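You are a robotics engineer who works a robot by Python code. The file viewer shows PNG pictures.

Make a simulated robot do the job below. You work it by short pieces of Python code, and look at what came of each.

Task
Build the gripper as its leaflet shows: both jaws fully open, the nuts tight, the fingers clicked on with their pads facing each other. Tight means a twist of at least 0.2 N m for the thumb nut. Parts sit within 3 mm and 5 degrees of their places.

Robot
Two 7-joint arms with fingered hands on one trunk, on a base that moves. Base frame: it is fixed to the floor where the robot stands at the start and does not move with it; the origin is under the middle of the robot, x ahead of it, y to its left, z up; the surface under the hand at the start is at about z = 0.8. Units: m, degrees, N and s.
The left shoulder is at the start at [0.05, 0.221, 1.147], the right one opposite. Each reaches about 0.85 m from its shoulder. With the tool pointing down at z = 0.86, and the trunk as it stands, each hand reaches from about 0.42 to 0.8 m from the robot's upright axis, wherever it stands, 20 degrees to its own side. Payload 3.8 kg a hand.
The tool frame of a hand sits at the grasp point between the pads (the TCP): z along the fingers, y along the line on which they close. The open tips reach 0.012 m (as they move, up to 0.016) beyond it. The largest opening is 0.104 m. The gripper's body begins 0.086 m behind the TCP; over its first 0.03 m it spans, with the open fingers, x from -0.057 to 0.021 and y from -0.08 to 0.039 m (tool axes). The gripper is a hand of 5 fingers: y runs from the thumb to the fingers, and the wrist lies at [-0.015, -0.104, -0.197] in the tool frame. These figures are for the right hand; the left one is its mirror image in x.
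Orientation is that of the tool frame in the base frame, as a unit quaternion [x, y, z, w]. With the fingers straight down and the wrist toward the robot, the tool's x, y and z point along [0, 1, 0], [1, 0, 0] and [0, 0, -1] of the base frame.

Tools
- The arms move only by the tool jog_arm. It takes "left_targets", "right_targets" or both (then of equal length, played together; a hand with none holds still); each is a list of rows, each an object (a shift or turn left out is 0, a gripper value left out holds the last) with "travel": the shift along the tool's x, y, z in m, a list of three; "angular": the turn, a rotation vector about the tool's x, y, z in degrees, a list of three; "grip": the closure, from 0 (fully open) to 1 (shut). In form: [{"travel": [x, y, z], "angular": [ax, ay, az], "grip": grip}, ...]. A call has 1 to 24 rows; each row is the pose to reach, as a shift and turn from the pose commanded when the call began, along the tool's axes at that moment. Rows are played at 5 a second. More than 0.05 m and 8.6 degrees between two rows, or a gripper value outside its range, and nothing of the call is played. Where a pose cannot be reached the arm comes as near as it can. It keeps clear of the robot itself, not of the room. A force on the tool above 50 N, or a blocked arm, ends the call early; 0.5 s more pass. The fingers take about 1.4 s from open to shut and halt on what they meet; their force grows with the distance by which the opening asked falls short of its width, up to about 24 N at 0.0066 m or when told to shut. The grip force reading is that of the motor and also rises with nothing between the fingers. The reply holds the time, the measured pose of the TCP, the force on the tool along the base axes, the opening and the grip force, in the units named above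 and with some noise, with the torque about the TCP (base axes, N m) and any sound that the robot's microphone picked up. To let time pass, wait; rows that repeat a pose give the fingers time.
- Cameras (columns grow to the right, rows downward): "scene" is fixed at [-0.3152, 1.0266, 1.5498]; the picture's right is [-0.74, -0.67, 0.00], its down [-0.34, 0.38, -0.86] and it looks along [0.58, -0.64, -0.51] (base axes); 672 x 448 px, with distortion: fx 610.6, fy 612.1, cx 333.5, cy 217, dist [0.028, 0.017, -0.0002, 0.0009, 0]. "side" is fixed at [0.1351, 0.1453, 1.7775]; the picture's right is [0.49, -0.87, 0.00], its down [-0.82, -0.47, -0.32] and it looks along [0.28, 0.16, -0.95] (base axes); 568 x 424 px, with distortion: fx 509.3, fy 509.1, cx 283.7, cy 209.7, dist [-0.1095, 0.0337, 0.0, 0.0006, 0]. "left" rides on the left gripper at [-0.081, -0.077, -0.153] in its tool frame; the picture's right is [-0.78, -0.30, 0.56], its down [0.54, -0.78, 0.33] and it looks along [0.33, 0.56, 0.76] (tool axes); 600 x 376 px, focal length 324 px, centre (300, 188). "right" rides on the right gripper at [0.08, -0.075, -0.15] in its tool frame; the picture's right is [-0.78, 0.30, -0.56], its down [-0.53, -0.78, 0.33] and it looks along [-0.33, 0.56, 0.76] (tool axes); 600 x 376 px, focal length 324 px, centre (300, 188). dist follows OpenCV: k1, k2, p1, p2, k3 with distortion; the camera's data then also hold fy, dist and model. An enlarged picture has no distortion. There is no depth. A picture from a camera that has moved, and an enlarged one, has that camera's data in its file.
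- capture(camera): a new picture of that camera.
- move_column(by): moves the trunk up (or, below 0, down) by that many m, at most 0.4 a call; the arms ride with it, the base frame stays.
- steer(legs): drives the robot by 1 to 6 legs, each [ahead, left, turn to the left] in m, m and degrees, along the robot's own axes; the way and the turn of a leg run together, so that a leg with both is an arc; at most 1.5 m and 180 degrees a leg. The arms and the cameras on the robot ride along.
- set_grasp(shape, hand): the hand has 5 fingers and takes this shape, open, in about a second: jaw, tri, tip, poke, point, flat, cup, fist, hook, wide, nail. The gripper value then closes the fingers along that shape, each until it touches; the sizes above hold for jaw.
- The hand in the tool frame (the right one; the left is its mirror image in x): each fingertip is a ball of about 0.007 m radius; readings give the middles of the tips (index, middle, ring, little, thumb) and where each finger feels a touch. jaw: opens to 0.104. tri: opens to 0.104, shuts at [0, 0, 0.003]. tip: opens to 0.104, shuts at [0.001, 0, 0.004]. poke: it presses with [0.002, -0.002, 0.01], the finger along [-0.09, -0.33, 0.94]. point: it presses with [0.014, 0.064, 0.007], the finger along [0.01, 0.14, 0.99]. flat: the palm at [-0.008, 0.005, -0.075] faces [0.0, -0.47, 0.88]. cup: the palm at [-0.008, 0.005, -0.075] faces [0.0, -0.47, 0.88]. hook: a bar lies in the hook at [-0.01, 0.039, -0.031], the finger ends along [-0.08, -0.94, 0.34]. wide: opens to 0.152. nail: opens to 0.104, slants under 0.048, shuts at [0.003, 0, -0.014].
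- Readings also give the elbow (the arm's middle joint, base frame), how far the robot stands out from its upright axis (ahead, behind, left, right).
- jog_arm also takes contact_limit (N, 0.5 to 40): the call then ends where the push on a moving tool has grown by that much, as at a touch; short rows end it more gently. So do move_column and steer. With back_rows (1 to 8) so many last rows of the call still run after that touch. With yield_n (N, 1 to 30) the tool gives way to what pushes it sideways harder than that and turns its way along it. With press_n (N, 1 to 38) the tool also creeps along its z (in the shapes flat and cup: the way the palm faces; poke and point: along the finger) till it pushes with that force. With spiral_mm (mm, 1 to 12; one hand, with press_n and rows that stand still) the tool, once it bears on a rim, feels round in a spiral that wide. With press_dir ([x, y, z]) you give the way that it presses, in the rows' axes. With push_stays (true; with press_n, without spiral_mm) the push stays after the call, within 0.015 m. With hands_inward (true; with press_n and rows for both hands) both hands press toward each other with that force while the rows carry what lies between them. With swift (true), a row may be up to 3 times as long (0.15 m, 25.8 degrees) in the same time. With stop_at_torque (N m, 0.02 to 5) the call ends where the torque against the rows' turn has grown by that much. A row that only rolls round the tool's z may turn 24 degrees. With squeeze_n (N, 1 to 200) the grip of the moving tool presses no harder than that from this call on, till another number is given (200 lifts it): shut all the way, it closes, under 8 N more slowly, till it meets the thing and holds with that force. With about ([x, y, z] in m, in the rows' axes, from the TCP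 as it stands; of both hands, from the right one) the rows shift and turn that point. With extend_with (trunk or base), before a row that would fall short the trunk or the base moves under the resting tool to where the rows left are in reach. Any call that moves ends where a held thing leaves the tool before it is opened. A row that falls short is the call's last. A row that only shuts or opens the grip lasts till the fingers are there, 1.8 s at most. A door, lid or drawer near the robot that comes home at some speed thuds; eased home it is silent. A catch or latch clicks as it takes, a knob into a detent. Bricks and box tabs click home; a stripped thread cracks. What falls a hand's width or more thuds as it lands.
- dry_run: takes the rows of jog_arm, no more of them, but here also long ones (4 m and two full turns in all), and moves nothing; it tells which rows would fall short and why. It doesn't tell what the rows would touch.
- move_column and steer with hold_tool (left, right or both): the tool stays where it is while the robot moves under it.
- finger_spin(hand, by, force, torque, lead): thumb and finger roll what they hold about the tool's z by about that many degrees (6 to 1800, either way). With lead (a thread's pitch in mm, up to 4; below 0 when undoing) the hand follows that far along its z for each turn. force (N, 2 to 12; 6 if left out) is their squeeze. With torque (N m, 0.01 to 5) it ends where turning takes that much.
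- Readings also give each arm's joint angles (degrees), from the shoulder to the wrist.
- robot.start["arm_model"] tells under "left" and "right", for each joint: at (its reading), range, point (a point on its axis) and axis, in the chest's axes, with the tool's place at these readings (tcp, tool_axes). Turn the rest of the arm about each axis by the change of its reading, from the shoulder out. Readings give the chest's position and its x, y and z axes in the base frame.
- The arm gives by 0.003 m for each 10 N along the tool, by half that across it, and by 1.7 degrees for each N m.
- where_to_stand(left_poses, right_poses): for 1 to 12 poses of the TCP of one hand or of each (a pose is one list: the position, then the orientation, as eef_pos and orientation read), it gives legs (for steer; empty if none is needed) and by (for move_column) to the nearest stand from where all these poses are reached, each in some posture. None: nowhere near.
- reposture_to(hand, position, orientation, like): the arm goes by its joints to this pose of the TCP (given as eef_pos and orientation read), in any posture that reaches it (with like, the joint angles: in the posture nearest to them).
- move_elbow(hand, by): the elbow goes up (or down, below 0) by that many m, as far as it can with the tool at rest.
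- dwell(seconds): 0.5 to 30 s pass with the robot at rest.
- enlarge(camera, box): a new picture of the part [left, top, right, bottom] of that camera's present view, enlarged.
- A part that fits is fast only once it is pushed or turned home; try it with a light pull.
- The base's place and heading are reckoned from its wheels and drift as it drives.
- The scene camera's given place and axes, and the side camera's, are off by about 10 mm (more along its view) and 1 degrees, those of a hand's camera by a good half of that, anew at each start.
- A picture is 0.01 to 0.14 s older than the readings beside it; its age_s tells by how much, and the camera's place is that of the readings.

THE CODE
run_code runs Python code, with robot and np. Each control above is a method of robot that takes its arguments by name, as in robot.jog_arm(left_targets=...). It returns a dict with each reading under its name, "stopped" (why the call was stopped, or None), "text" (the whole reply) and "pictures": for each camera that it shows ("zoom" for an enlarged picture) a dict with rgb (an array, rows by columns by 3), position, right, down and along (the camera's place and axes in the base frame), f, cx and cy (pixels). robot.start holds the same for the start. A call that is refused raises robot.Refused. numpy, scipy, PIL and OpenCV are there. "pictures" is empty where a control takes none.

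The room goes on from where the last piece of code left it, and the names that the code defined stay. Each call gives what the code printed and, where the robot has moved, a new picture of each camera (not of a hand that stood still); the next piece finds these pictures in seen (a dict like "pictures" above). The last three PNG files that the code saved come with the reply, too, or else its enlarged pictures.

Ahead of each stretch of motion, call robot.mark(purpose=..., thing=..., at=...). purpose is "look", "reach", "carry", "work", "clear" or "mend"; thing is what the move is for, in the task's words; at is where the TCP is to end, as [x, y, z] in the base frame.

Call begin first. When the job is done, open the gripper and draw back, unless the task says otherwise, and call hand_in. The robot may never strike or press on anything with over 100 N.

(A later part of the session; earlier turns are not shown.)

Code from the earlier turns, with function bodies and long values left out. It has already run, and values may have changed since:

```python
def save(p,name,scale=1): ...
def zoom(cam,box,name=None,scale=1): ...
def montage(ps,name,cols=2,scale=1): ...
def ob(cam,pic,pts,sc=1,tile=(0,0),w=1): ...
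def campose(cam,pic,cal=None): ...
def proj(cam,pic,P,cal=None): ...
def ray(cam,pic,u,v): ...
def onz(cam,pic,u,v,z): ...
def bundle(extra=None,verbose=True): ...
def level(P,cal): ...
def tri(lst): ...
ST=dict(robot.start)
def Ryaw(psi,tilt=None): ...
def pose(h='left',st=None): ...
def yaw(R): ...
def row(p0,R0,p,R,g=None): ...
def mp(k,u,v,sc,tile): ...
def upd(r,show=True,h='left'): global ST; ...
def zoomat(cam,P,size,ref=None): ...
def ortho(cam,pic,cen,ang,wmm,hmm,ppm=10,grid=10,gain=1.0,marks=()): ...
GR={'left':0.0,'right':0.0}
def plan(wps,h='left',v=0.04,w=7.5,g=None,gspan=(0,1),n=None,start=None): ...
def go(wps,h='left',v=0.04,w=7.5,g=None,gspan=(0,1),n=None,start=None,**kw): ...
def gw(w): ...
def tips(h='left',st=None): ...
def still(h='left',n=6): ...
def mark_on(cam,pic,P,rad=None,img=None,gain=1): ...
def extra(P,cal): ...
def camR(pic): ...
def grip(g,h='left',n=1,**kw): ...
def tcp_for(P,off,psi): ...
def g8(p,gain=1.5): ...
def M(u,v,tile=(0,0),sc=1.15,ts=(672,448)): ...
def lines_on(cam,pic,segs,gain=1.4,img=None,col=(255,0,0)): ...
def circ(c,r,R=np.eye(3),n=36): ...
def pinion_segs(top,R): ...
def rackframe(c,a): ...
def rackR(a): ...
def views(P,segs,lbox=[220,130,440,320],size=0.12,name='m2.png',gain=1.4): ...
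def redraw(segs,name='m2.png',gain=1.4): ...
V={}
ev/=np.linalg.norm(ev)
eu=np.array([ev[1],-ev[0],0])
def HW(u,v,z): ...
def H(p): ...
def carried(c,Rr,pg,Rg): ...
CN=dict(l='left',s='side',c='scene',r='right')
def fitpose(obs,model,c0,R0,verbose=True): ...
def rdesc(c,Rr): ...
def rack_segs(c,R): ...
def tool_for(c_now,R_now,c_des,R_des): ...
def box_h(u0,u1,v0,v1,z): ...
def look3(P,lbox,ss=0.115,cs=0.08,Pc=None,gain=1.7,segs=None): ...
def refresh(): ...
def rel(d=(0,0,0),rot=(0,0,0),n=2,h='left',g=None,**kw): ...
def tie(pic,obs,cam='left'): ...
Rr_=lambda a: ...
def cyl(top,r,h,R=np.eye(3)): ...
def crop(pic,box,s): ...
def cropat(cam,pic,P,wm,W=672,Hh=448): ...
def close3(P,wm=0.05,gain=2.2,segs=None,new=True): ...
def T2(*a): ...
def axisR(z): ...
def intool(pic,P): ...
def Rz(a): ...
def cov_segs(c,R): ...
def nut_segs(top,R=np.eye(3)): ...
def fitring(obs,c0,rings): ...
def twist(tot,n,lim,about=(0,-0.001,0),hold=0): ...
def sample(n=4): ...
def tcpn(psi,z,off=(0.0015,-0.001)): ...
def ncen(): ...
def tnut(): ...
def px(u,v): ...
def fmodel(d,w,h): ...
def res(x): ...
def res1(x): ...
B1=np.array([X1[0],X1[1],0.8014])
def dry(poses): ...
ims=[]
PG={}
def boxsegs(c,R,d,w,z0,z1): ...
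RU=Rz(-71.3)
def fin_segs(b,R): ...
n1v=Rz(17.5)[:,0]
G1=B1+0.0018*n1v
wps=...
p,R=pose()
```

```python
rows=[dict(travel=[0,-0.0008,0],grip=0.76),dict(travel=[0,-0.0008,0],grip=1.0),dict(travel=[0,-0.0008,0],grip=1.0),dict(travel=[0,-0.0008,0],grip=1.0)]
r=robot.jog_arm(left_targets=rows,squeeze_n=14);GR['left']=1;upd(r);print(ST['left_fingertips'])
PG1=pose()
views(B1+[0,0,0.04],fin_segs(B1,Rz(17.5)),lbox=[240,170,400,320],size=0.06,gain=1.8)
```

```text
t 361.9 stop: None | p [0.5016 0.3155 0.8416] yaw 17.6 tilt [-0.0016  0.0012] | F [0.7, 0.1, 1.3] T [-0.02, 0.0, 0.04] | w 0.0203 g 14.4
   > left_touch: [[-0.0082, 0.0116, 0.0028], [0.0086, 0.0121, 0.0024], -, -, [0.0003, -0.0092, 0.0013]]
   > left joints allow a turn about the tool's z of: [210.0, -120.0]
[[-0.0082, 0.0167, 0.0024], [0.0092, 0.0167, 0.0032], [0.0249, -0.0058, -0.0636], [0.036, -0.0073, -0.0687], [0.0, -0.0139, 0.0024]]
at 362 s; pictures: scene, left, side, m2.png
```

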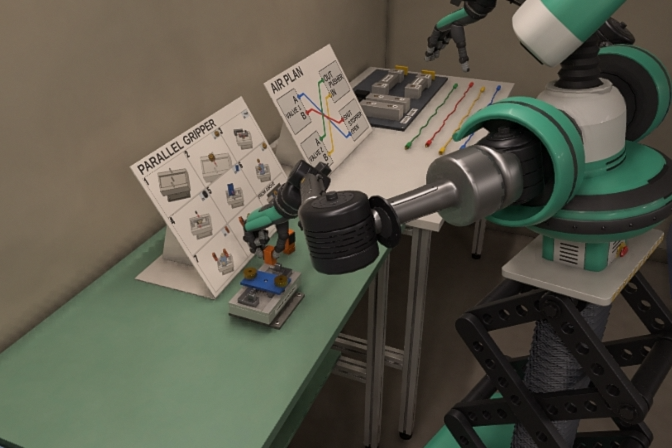

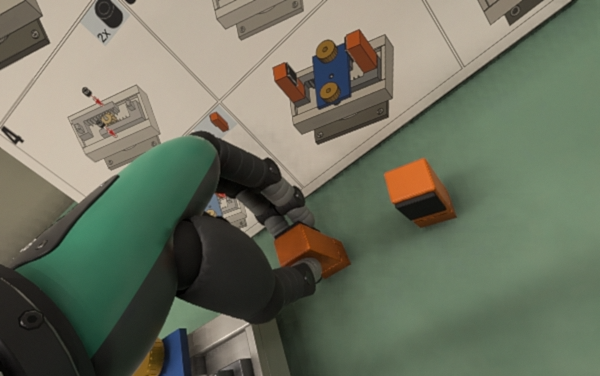

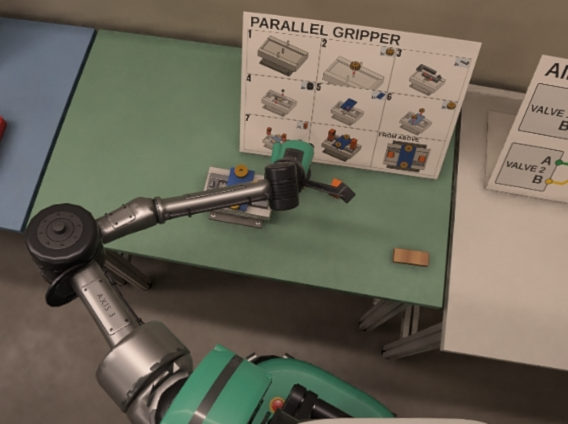

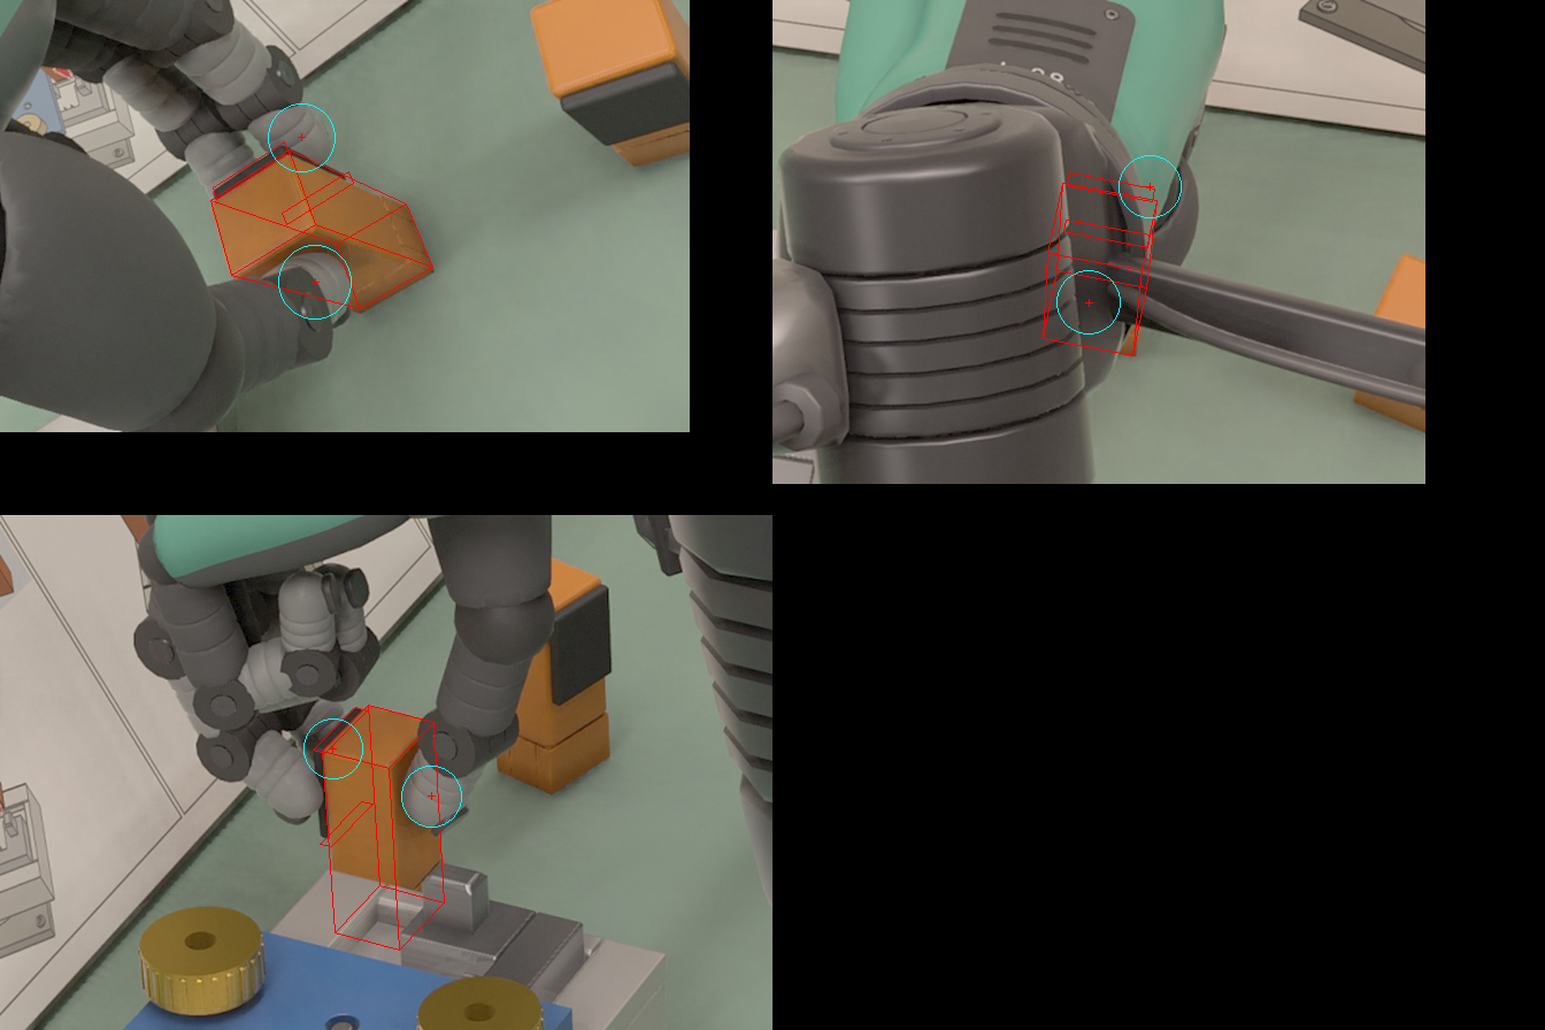

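```python
pg,Rg=PG1;off1=Rg.T@(B1-pg);print(off1)
PL=HW(-52.3,0.1,0.8545)
tgt=tcp_for(PL+[0,0,0.018],off1,-71.3)
robot.mark(purpose='carry',thing='first orange finger',at=[float(x) for x in tcp_for(PL,off1,-71.3)])
wps=[(np.array([pg[0],pg[1],0.895]),14),(HW(85,36,0.930),-8),(HW(-25,4,0.932),-58),(tgt,-71.3)]
go(wps,v=0.03,w=7)
print(tgt,ST['left_fingertips'],ST['left_joint angles'])
b,Rb=carried(B1,Rz(17.5),pg,Rg);print(H(b))
close3(PL+[0,0,0.032],wm=0.115,gain=1.8)
```

```text
[-0.0002 -0.0007  0.0402]
t 365.6 stop: None | p [0.3983 0.4566 0.9121] yaw -71.8 tilt [ 0.0009 -0.0059] | F [0.4, 0.1, -0.1] T [-0.02, 0.04, -0.02] | w 0.019 g 13.8
   > left_touch: [[-0.0086, 0.0119, 0.0044], [0.0085, 0.0112, 0.0042], -, -, [-0.0002, -0.0094, 0.0025]]
   > left joints allow a turn about the tool's z of: [110.0, -220.0]
[0.3976 0.4556 0.9127] [[-0.0092, 0.0161, 0.004], [0.009, 0.0174, 0.0044], [0.0252, -0.0037, -0.065], [0.036, -0.0053, -0.0711], [0.0, -0.0139, 0.0024]] [88.0, 95.0, -85.9, 92.0, 127.8, -75.9, -81.5]
[-52.8074   1.105  871.8963]
at 366 s; pictures: scene, left, side, m2.png
```

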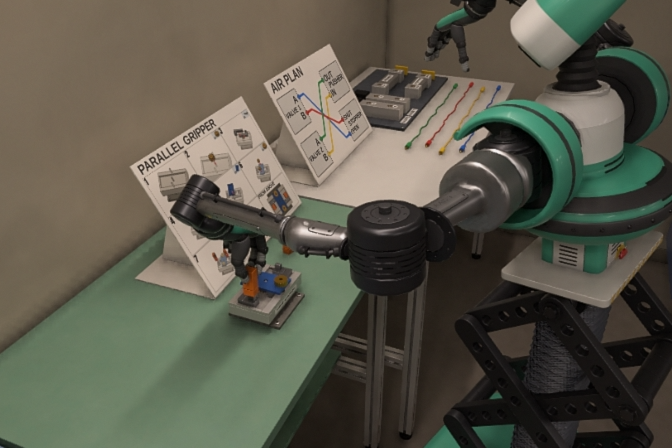

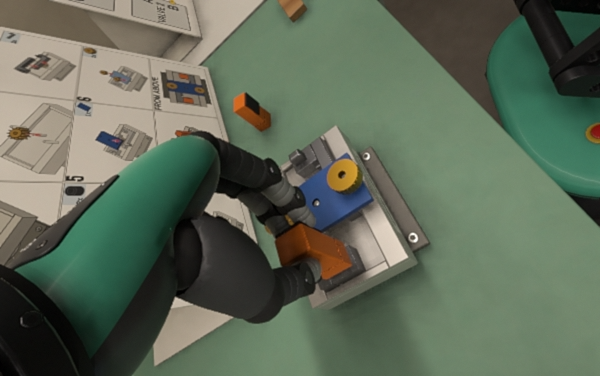

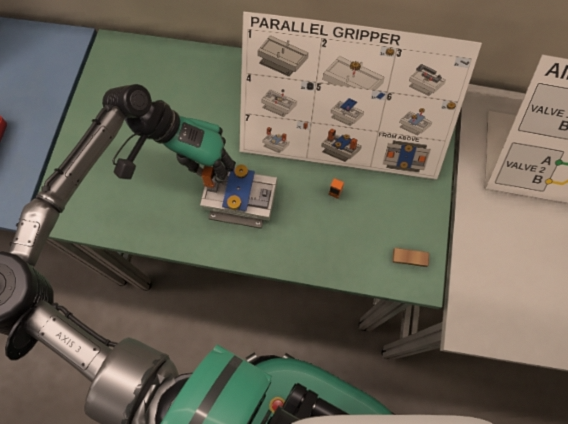

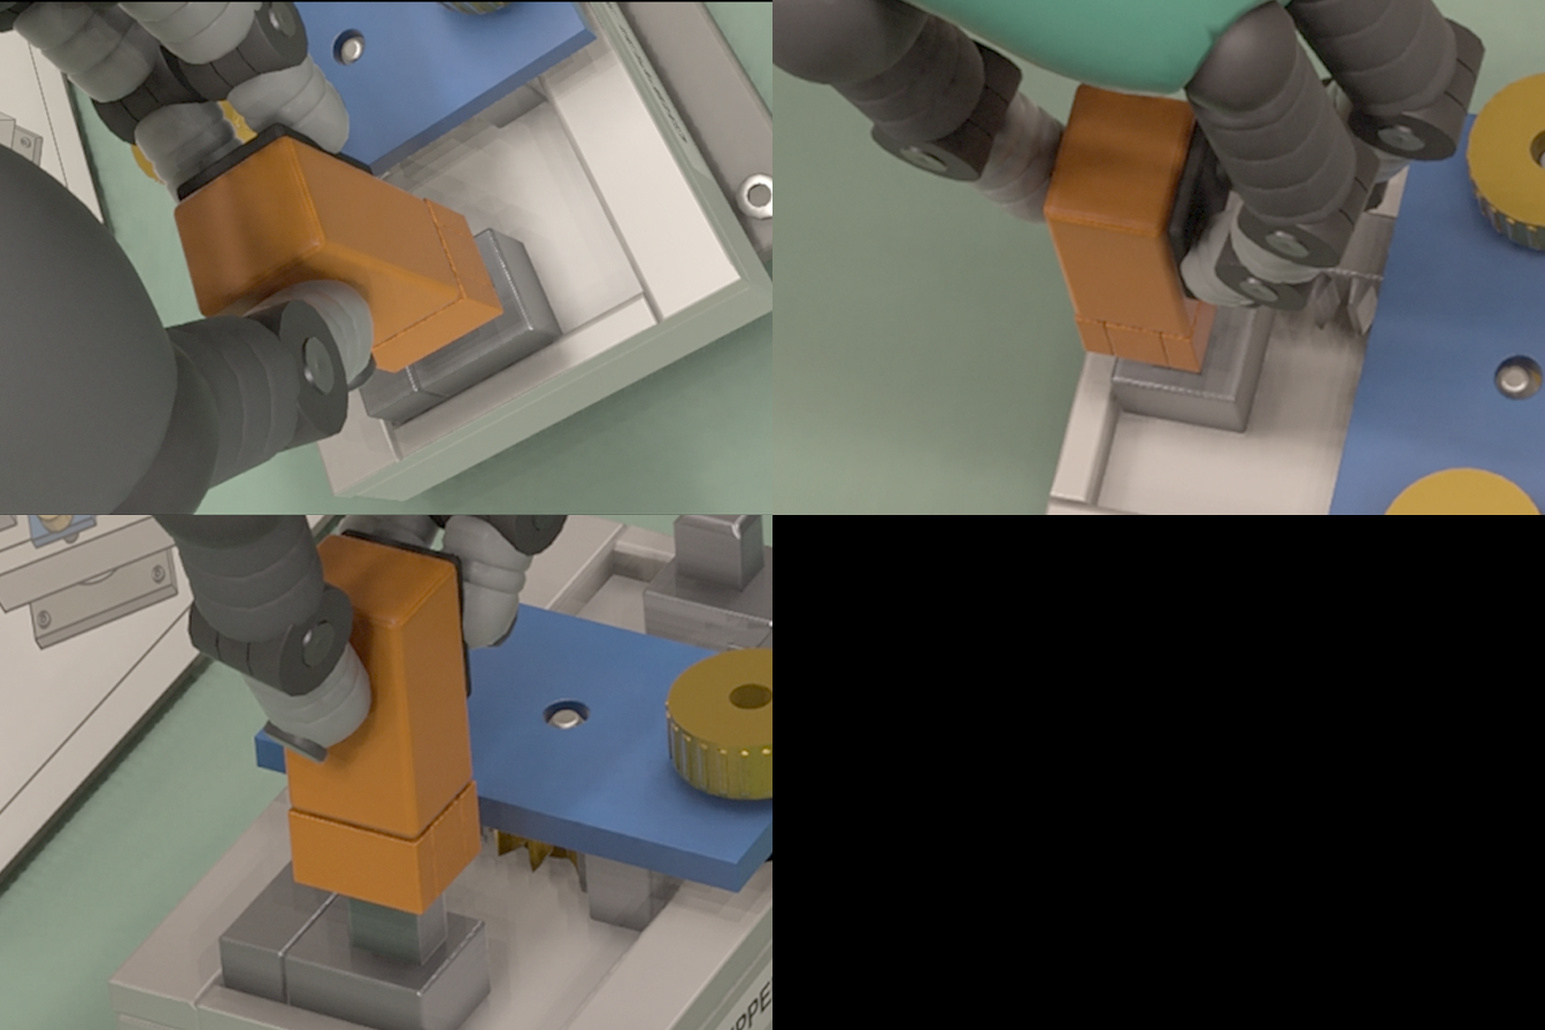

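```python
FM={k:np.array(v)*1000 for k,v in fmodel(0.0174,0.0214,0.0506).items()}
obs=[('s','bBR',1084,351),('s','bFR',1201,372),('s','tBR',1044,215),('s','tFR',1168,236),('s','tBL',1080,85),
('c','bBL',293,881),('c','bBR',420,914),('c','bFR',480,850),('c','tBR',398,630),('c','tFR',456,563),('c','tFL',338,534)]
def rep(c,Rn): print('bottom',H(c),'yaw err',np.degrees(np.arctan2(Rn[1,0],Rn[0,0])),'tilt u,v',np.degrees([Rn[:,2]@eu,Rn[:,2]@ev]))
c,Rn=fitpose(obs,FM,b,Rb)[:2];rep(c,Rn)
redraw(fin_segs(c,Rn)+boxsegs(PL,RU,0.008,0.012,0,0.013),gain=1.8)
```

```text
res [ 0.4 -0.1 -0.3 -0.2  0.2  0.1 -0.6  0.2  0.1 -0.4  0.3 -0.   0.2  0.  -0.1  0.1  0.1 -0.5  0.4  0.4 -1.   0.1]
bottom [-54.4195  -0.0903 870.9256] yaw err -71.5479584135128 tilt u,v [1.5433 0.7161]
at 366 s; pictures: m2.png
```

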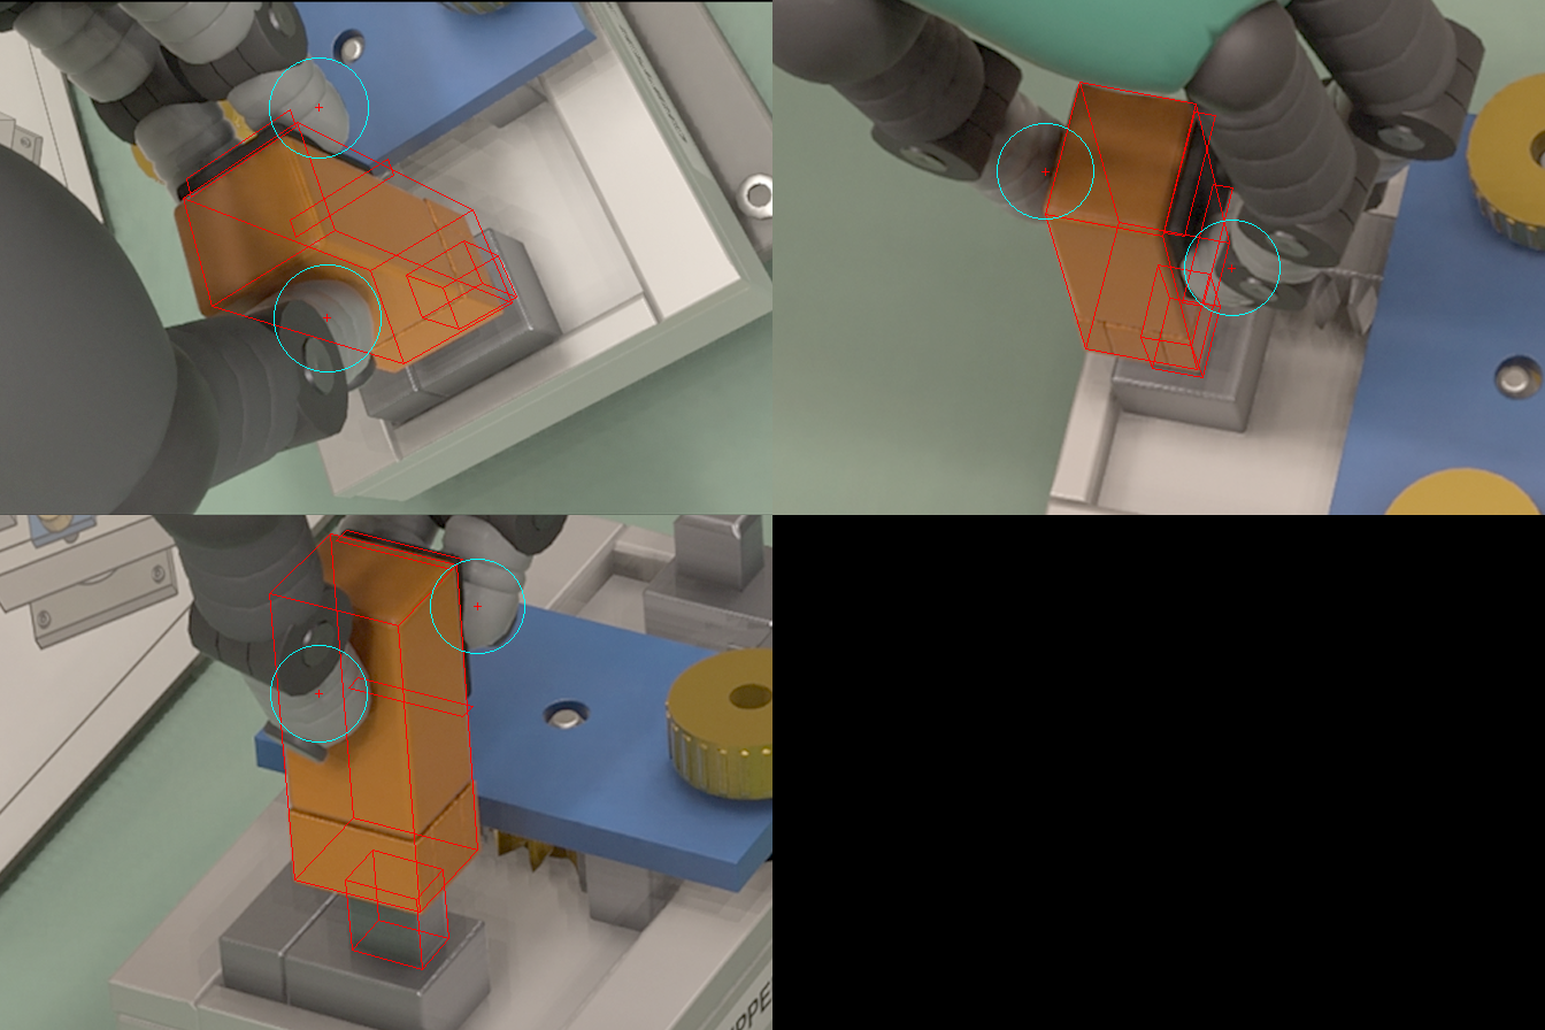

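```python
pd,Rd=tool_for(c,Rn,HW(-52.4,0.1,0.8697),RU)
go([(pd,Rd)],n=2)
close3(PL+[0,0,0.032],wm=0.115,gain=1.8,segs=fin_segs(HW(-52.3,0.1,0.8697),RU)[:6])
```

```text
t 366.4 stop: None | p [0.3996 0.4556 0.9103] yaw -71.1 tilt [ 0.0247 -0.0263] | F [0.2, -0.7, -0.8] T [0.03, 0.02, 0.02] | w 0.019 g 13.9
   > left_touch: [[-0.0089, 0.0119, 0.0043], [0.0093, 0.0124, 0.003], -, -, [-0.0002, -0.0087, 0.0018]]
   > left joints allow a turn about the tool's z of: [110.0, -180.0]
at 366 s; pictures: scene, side, m2.png
```

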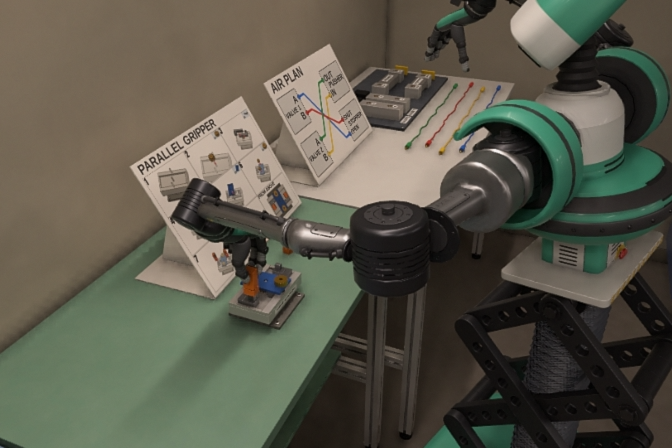

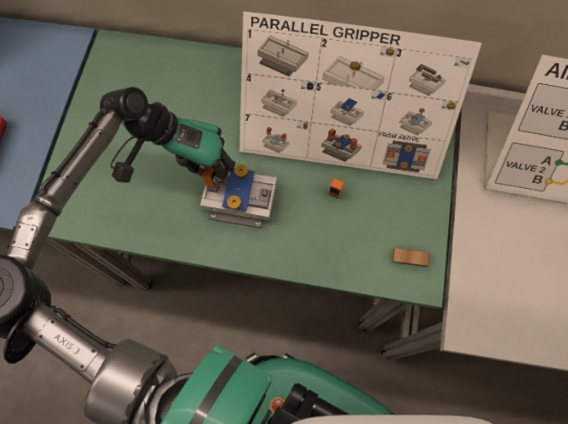

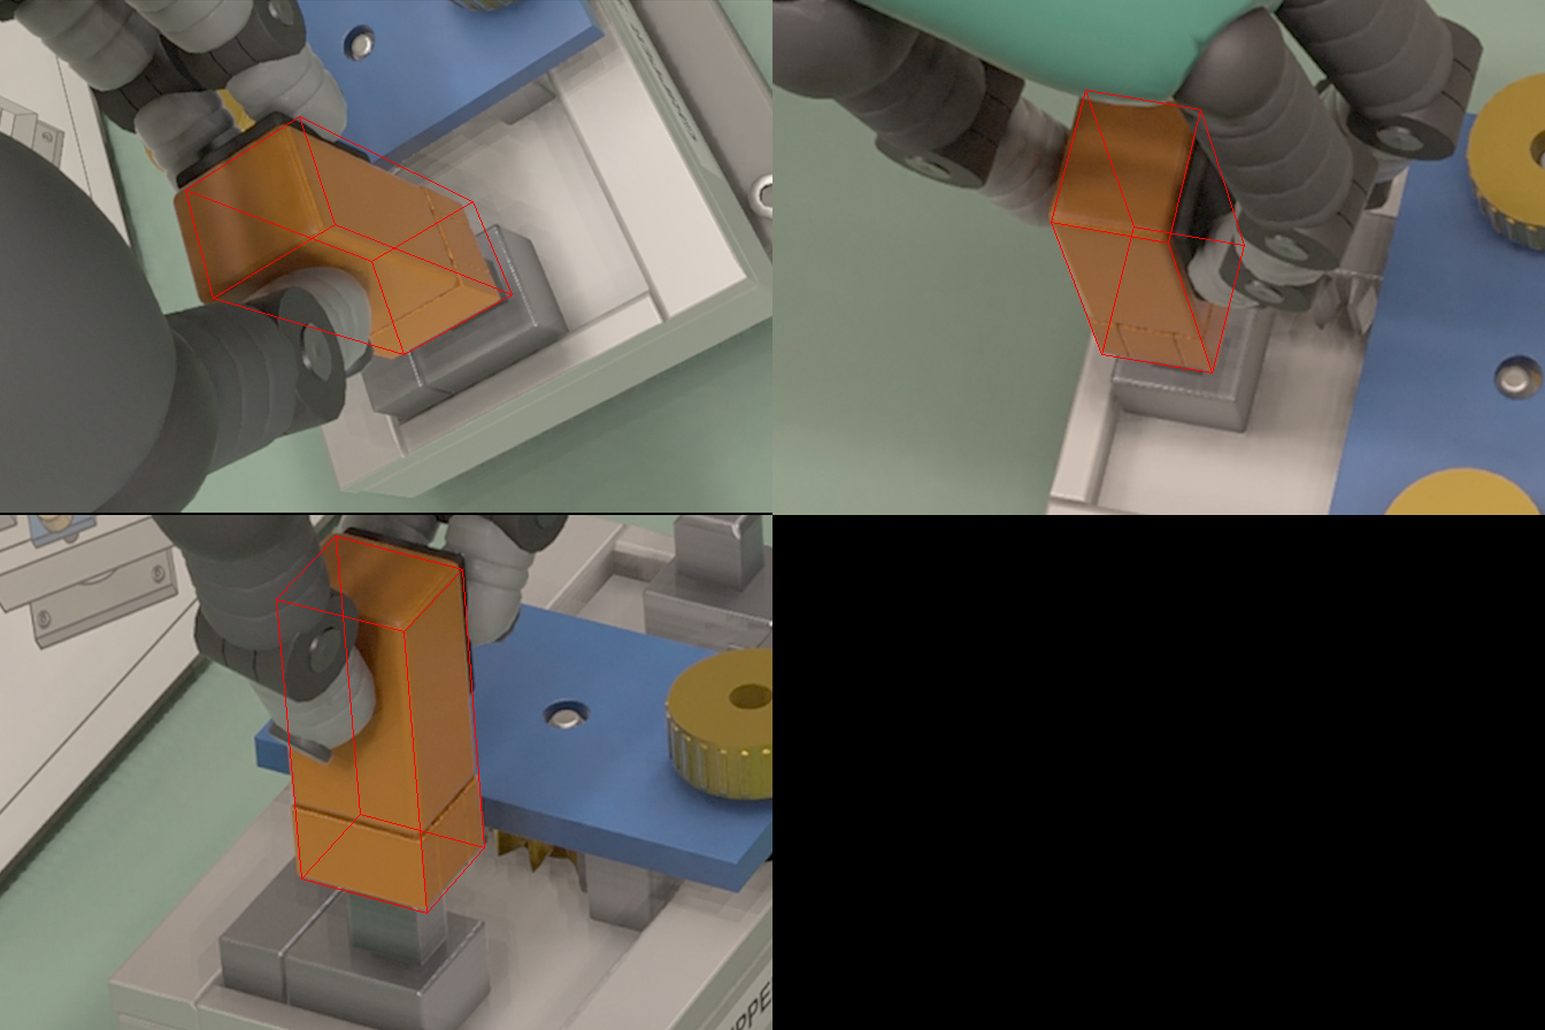

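```python
p,R=pose()
lat=-0.0004*ev
rows=[dict(travel=[float(x) for x in R.T@(lat+np.array([0,0,-z]))]) for z in (0.001,0.0025,0.004,0.006,0.008,0.010,0.012,0.014,0.0155)]
r=robot.jog_arm(left_targets=rows,contact_limit=4);upd(r)
close3(PL+[0,0,0.026],wm=0.115,gain=1.8,segs=fin_segs(PL,RU)[:6])
```

```text
t 369.0 stop: stopped in row 9 (left hand): the force on the tool changed by as much as was asked; the commanded pose now lies on the row's line, as far along as the tool got | p [0.398  0.4558 0.8962] yaw -71.1 tilt [ 0.0243 -0.0243] | F [-0.7, 0.3, -0.5] T [0.03, -0.01, 0.01] | w 0.0188 g 13.7
   > left_touch: [[-0.0096, 0.0122, 0.0031], [0.009, 0.0122, 0.0036], -, -, [-0.0016, -0.0089, 0.0017]]
   > left joints allow a turn about the tool's z of: [110.0, -220.0]
   > heard: snap
   > stopped in row 9 (left hand): the force on the tool changed by as much as was asked; the commanded pose now lies on the row's line, as far along as the tool got
at 369 s; pictures: scene, left, side, m2.png
```

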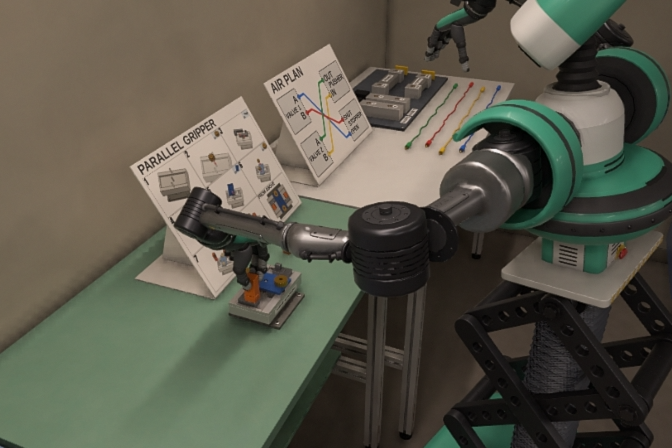

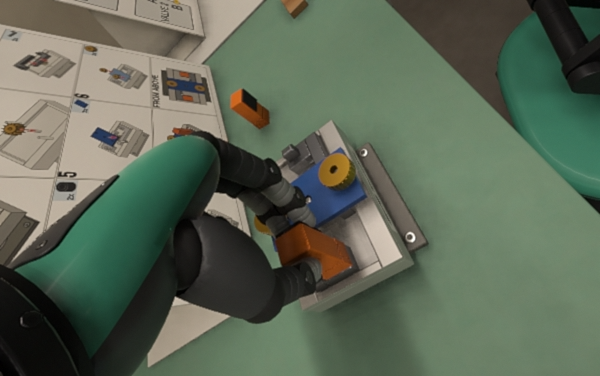

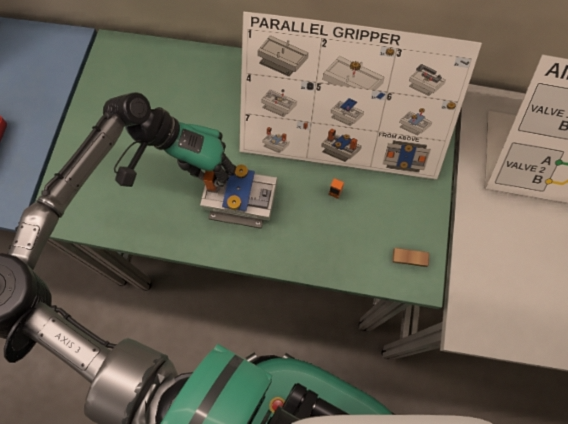

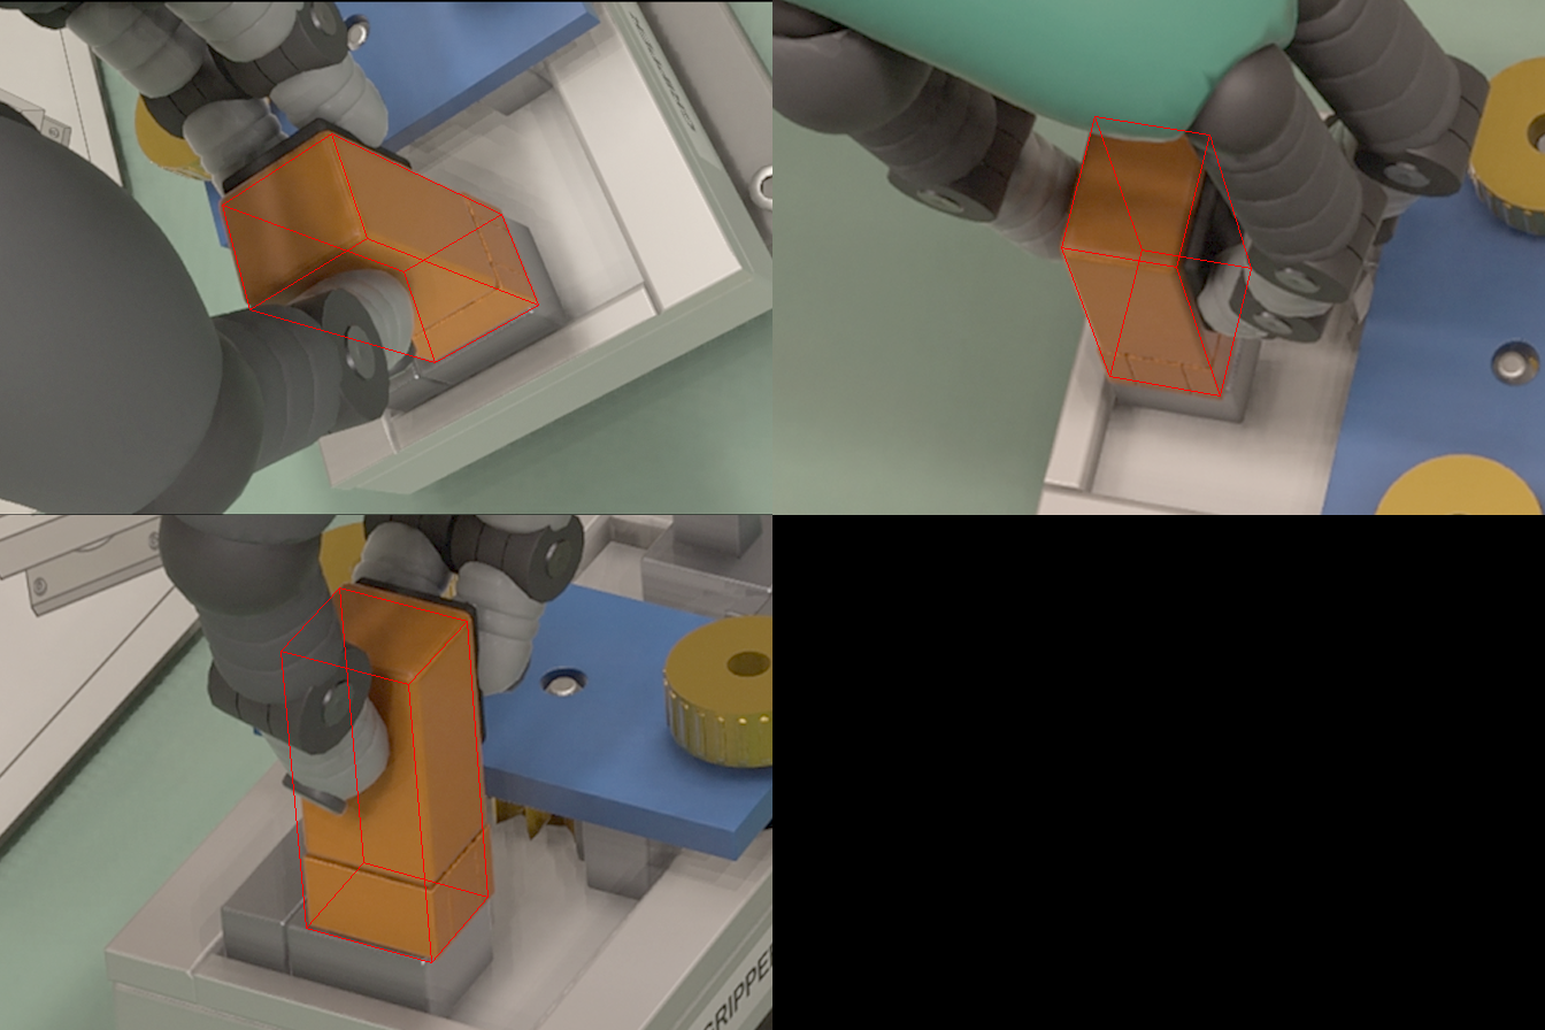

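```python
robot.mark(purpose='work',thing='first orange finger',at=[0.398,0.4558,0.895])
r=rel((0,0,-0.004),n=4,contact_limit=7)
z0=ST['left_eef_pos'][2]
close3(PL+[0,0,0.008],wm=0.07,gain=1.8);Va=dict(V)
p,R=pose()
rows=[dict(travel=[float(x) for x in R.T@np.array([0,0,z])]) for z in (0.001,0.002,0.003,0.004,0.005)]
r=robot.jog_arm(left_targets=rows);upd(r)
close3(PL+[0,0,0.008],wm=0.07,gain=1.8)
montage([g8(Va['c'],1.9),g8(V['c'],1.9),g8(Va['l'],1.9),g8(V['l'],1.9)],'m2.png',2,1.15)
```

```text
t 369.9 stop: None | p [0.398  0.4558 0.8958] yaw -71.1 tilt [ 0.0266 -0.026 ] | F [-0.5, 1.4, 5.2] T [0.03, 0.02, -0.02] | w 0.0189 g 14.2
   > left_touch: [[-0.0093, 0.0122, 0.003], [0.0086, 0.0118, 0.004], -, -, [-0.0014, -0.0083, 0.0024]]
   > left joints allow a turn about the tool's z of: [110.0, -220.0]
t 371.1 stop: None | p [0.3974 0.4566 0.8969] yaw -71.1 tilt [ 0.0224 -0.0247] | F [0.8, -0.6, -2.4] T [0.02, 0.02, -0.02] | w 0.0193 g 13.4
   > left_touch: [[-0.0093, 0.0114, 0.0031], [0.0081, 0.0125, 0.0042], -, -, [-0.0009, -0.0095, 0.0017]]
   > left joints allow a turn about the tool's z of: [110.0, -220.0]
at 371 s; pictures: scene, side, m2.png
```

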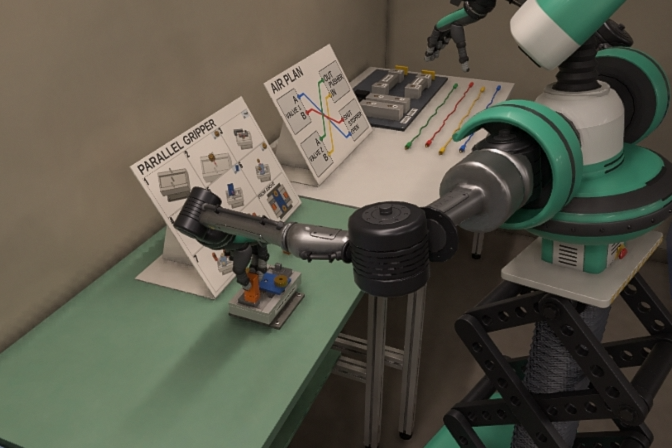

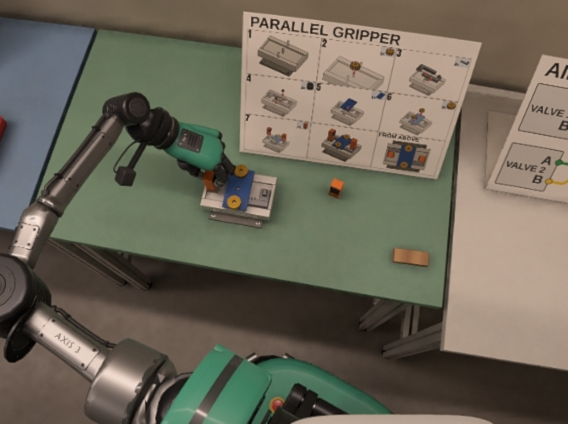

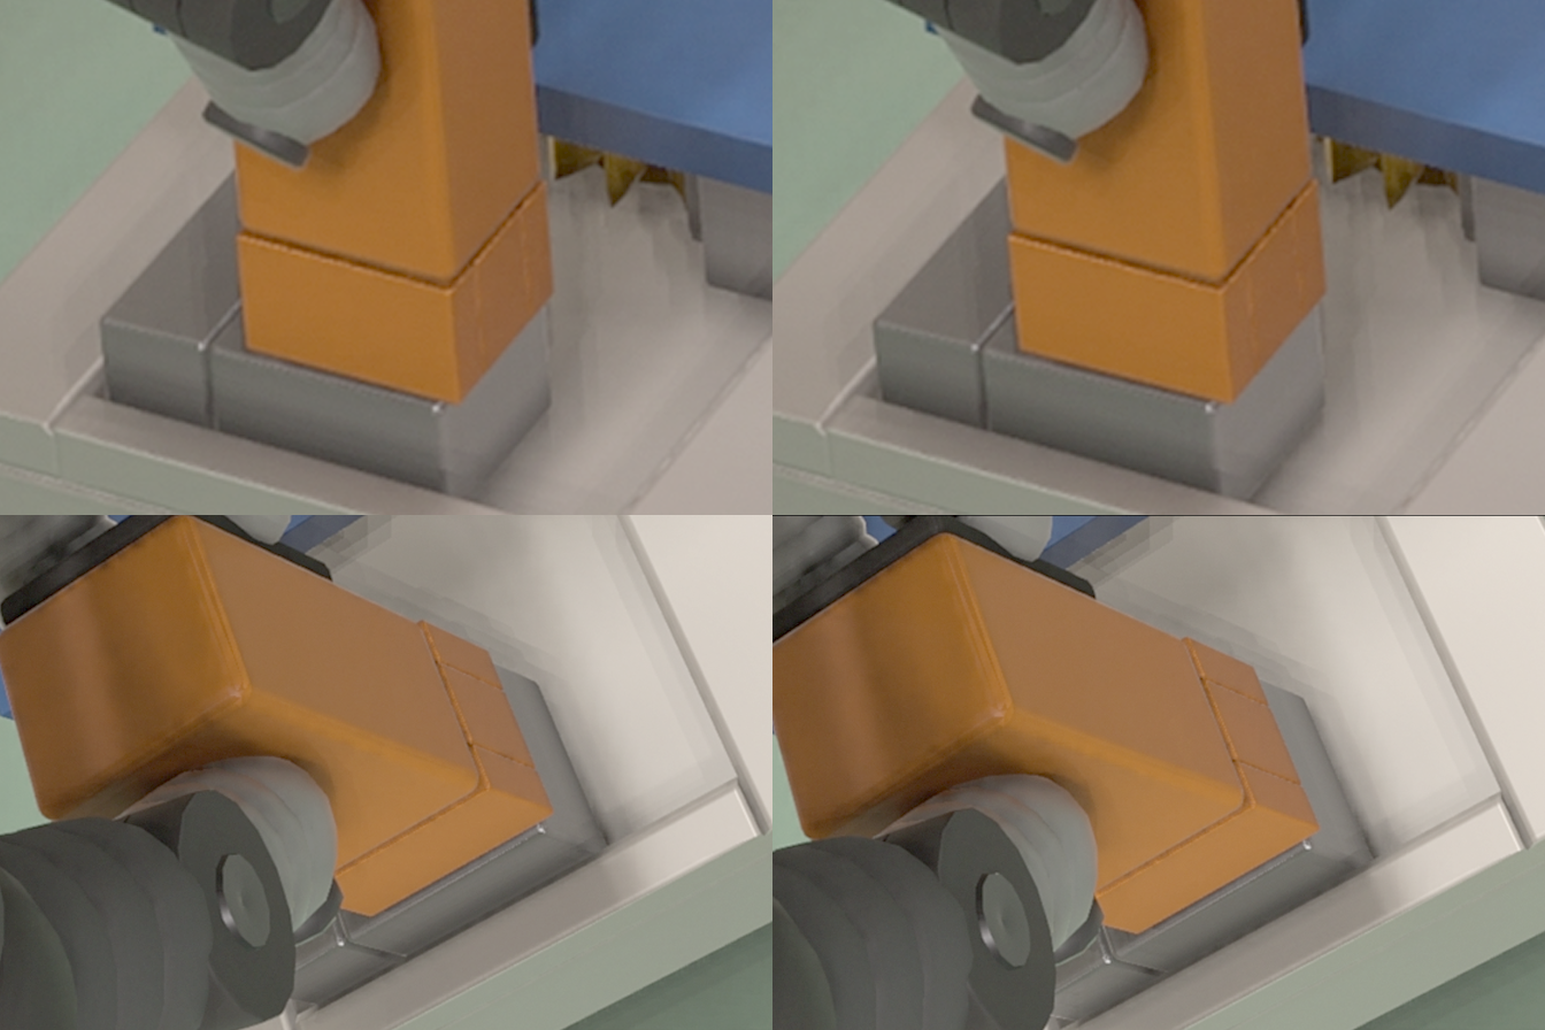

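```python
def cornerH(u,v,z,k='c',tile=(1,0)): return H(onz(CN[k],V[k],*M(u,v,tile),z))
for n,(u,v) in dict(bBL=(1019,347),bBR=(1231,404),bFR=(1325,292),rack_bar=(874,319),rack_blk=(1210,408)).items(): print(n,cornerH(u,v,0.8545))
print('wall inner top edge',cornerH(900,407,0.8468),cornerH(1240,502,0.8468))
close3(PL+[0,0,0.0],wm=0.07,gain=1.9,segs=[np.array([HW(-61.8,-25,0.8468),HW(-61.8,25,0.8468)])]+fin_segs(PL,RU)[:1])
```

```text
bBL [-59.8036  10.8976 854.5   ]
bBR [-59.5867 -10.7743 854.5   ]
bFR [-41.9424 -10.5786 854.5   ]
rack_bar [-61.3532  25.0494 854.5   ]
rack_blk [-60.8251  -9.3265 854.5   ]
wall inner top edge [-63.2314  21.9215 846.8   ] [-63.2107 -13.1613 846.8   ]
at 371 s; pictures: m2.png
```

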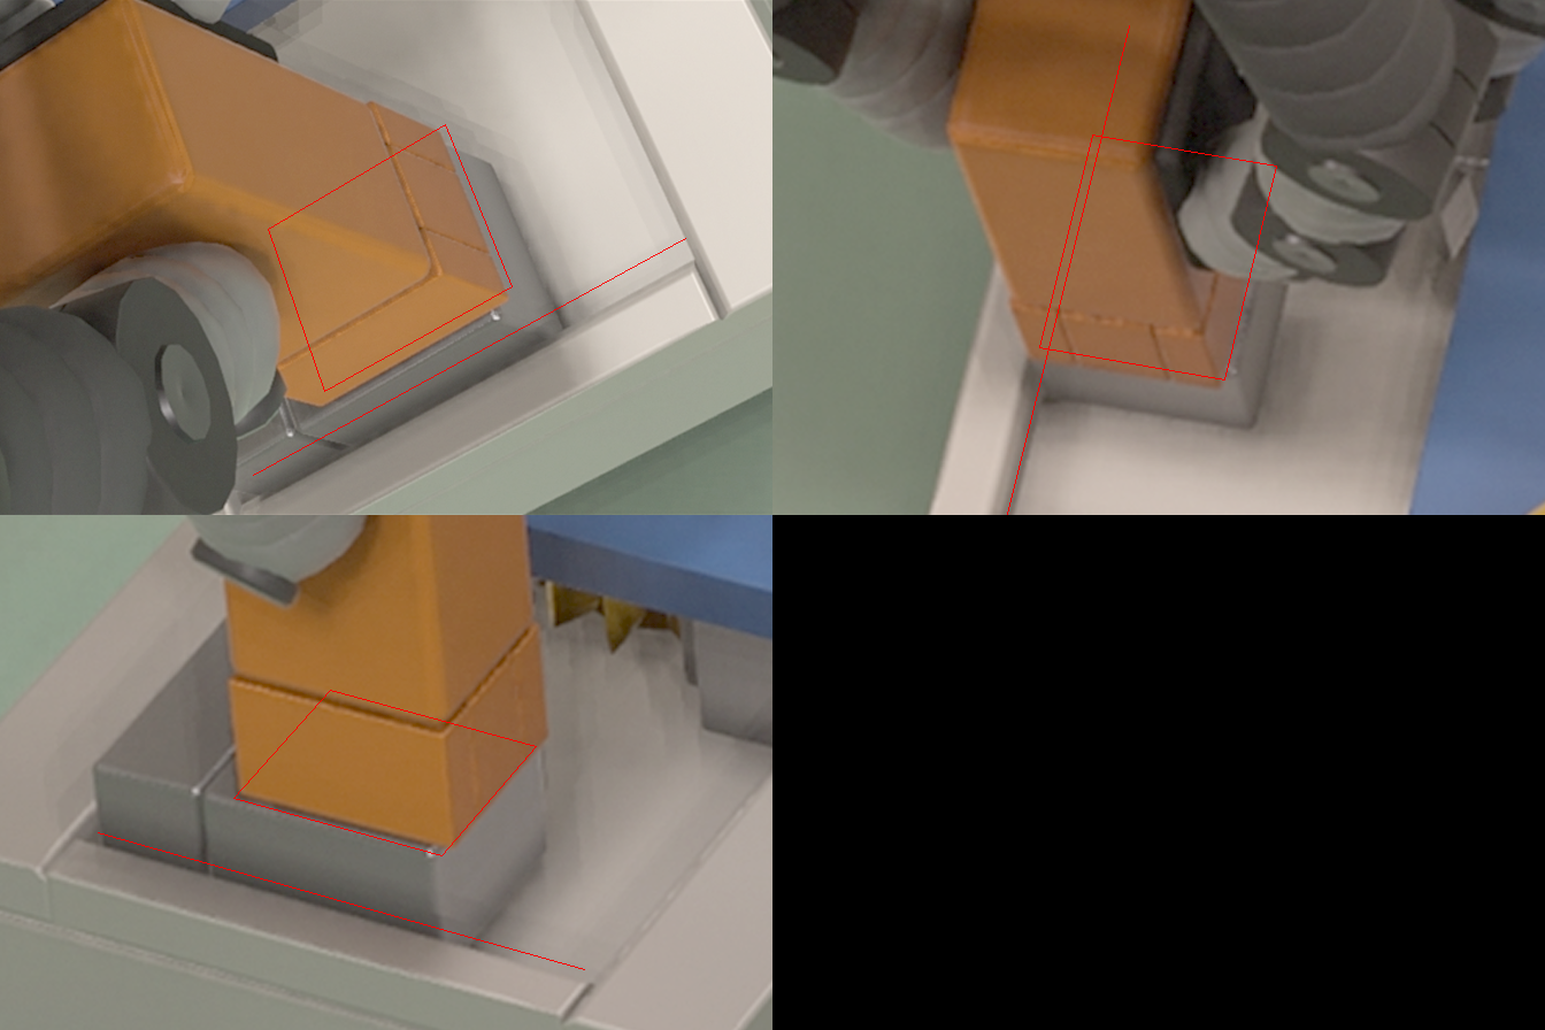

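```python
for n,a,b_ in (('bBR',(1030,356),(451,847)),('bFR',(1220,387),(547,737)),('blk FR top',(1233,373),(534,752)),('blk FR bottom',(1253,428),(544,857))):
    q=T2(('s',*a),('c',*b_));print(n,H(q[0]),q[1])
im=[g8(cropat(cam,zoomat(cam,HW(-55,-9,0.852),0.04),HW(-55,-9,0.852),0.035),2.0) for cam in ('side','scene','left')]
montage(im,'m2.png',2,1.15)
```

```text
bBR [-61.31   -11.8593 856.1809] [np.float64(0.13), np.float64(0.13)]
bFR [-43.7372 -11.7411 856.0011] [np.float64(0.04), np.float64(0.04)]
blk FR top [-43.3042  -9.6483 853.5324] [np.float64(0.29), np.float64(0.29)]
blk FR bottom [-42.9466  -9.8959 841.2868] [np.float64(0.03), np.float64(0.03)]
at 371 s; pictures: m2.png
```

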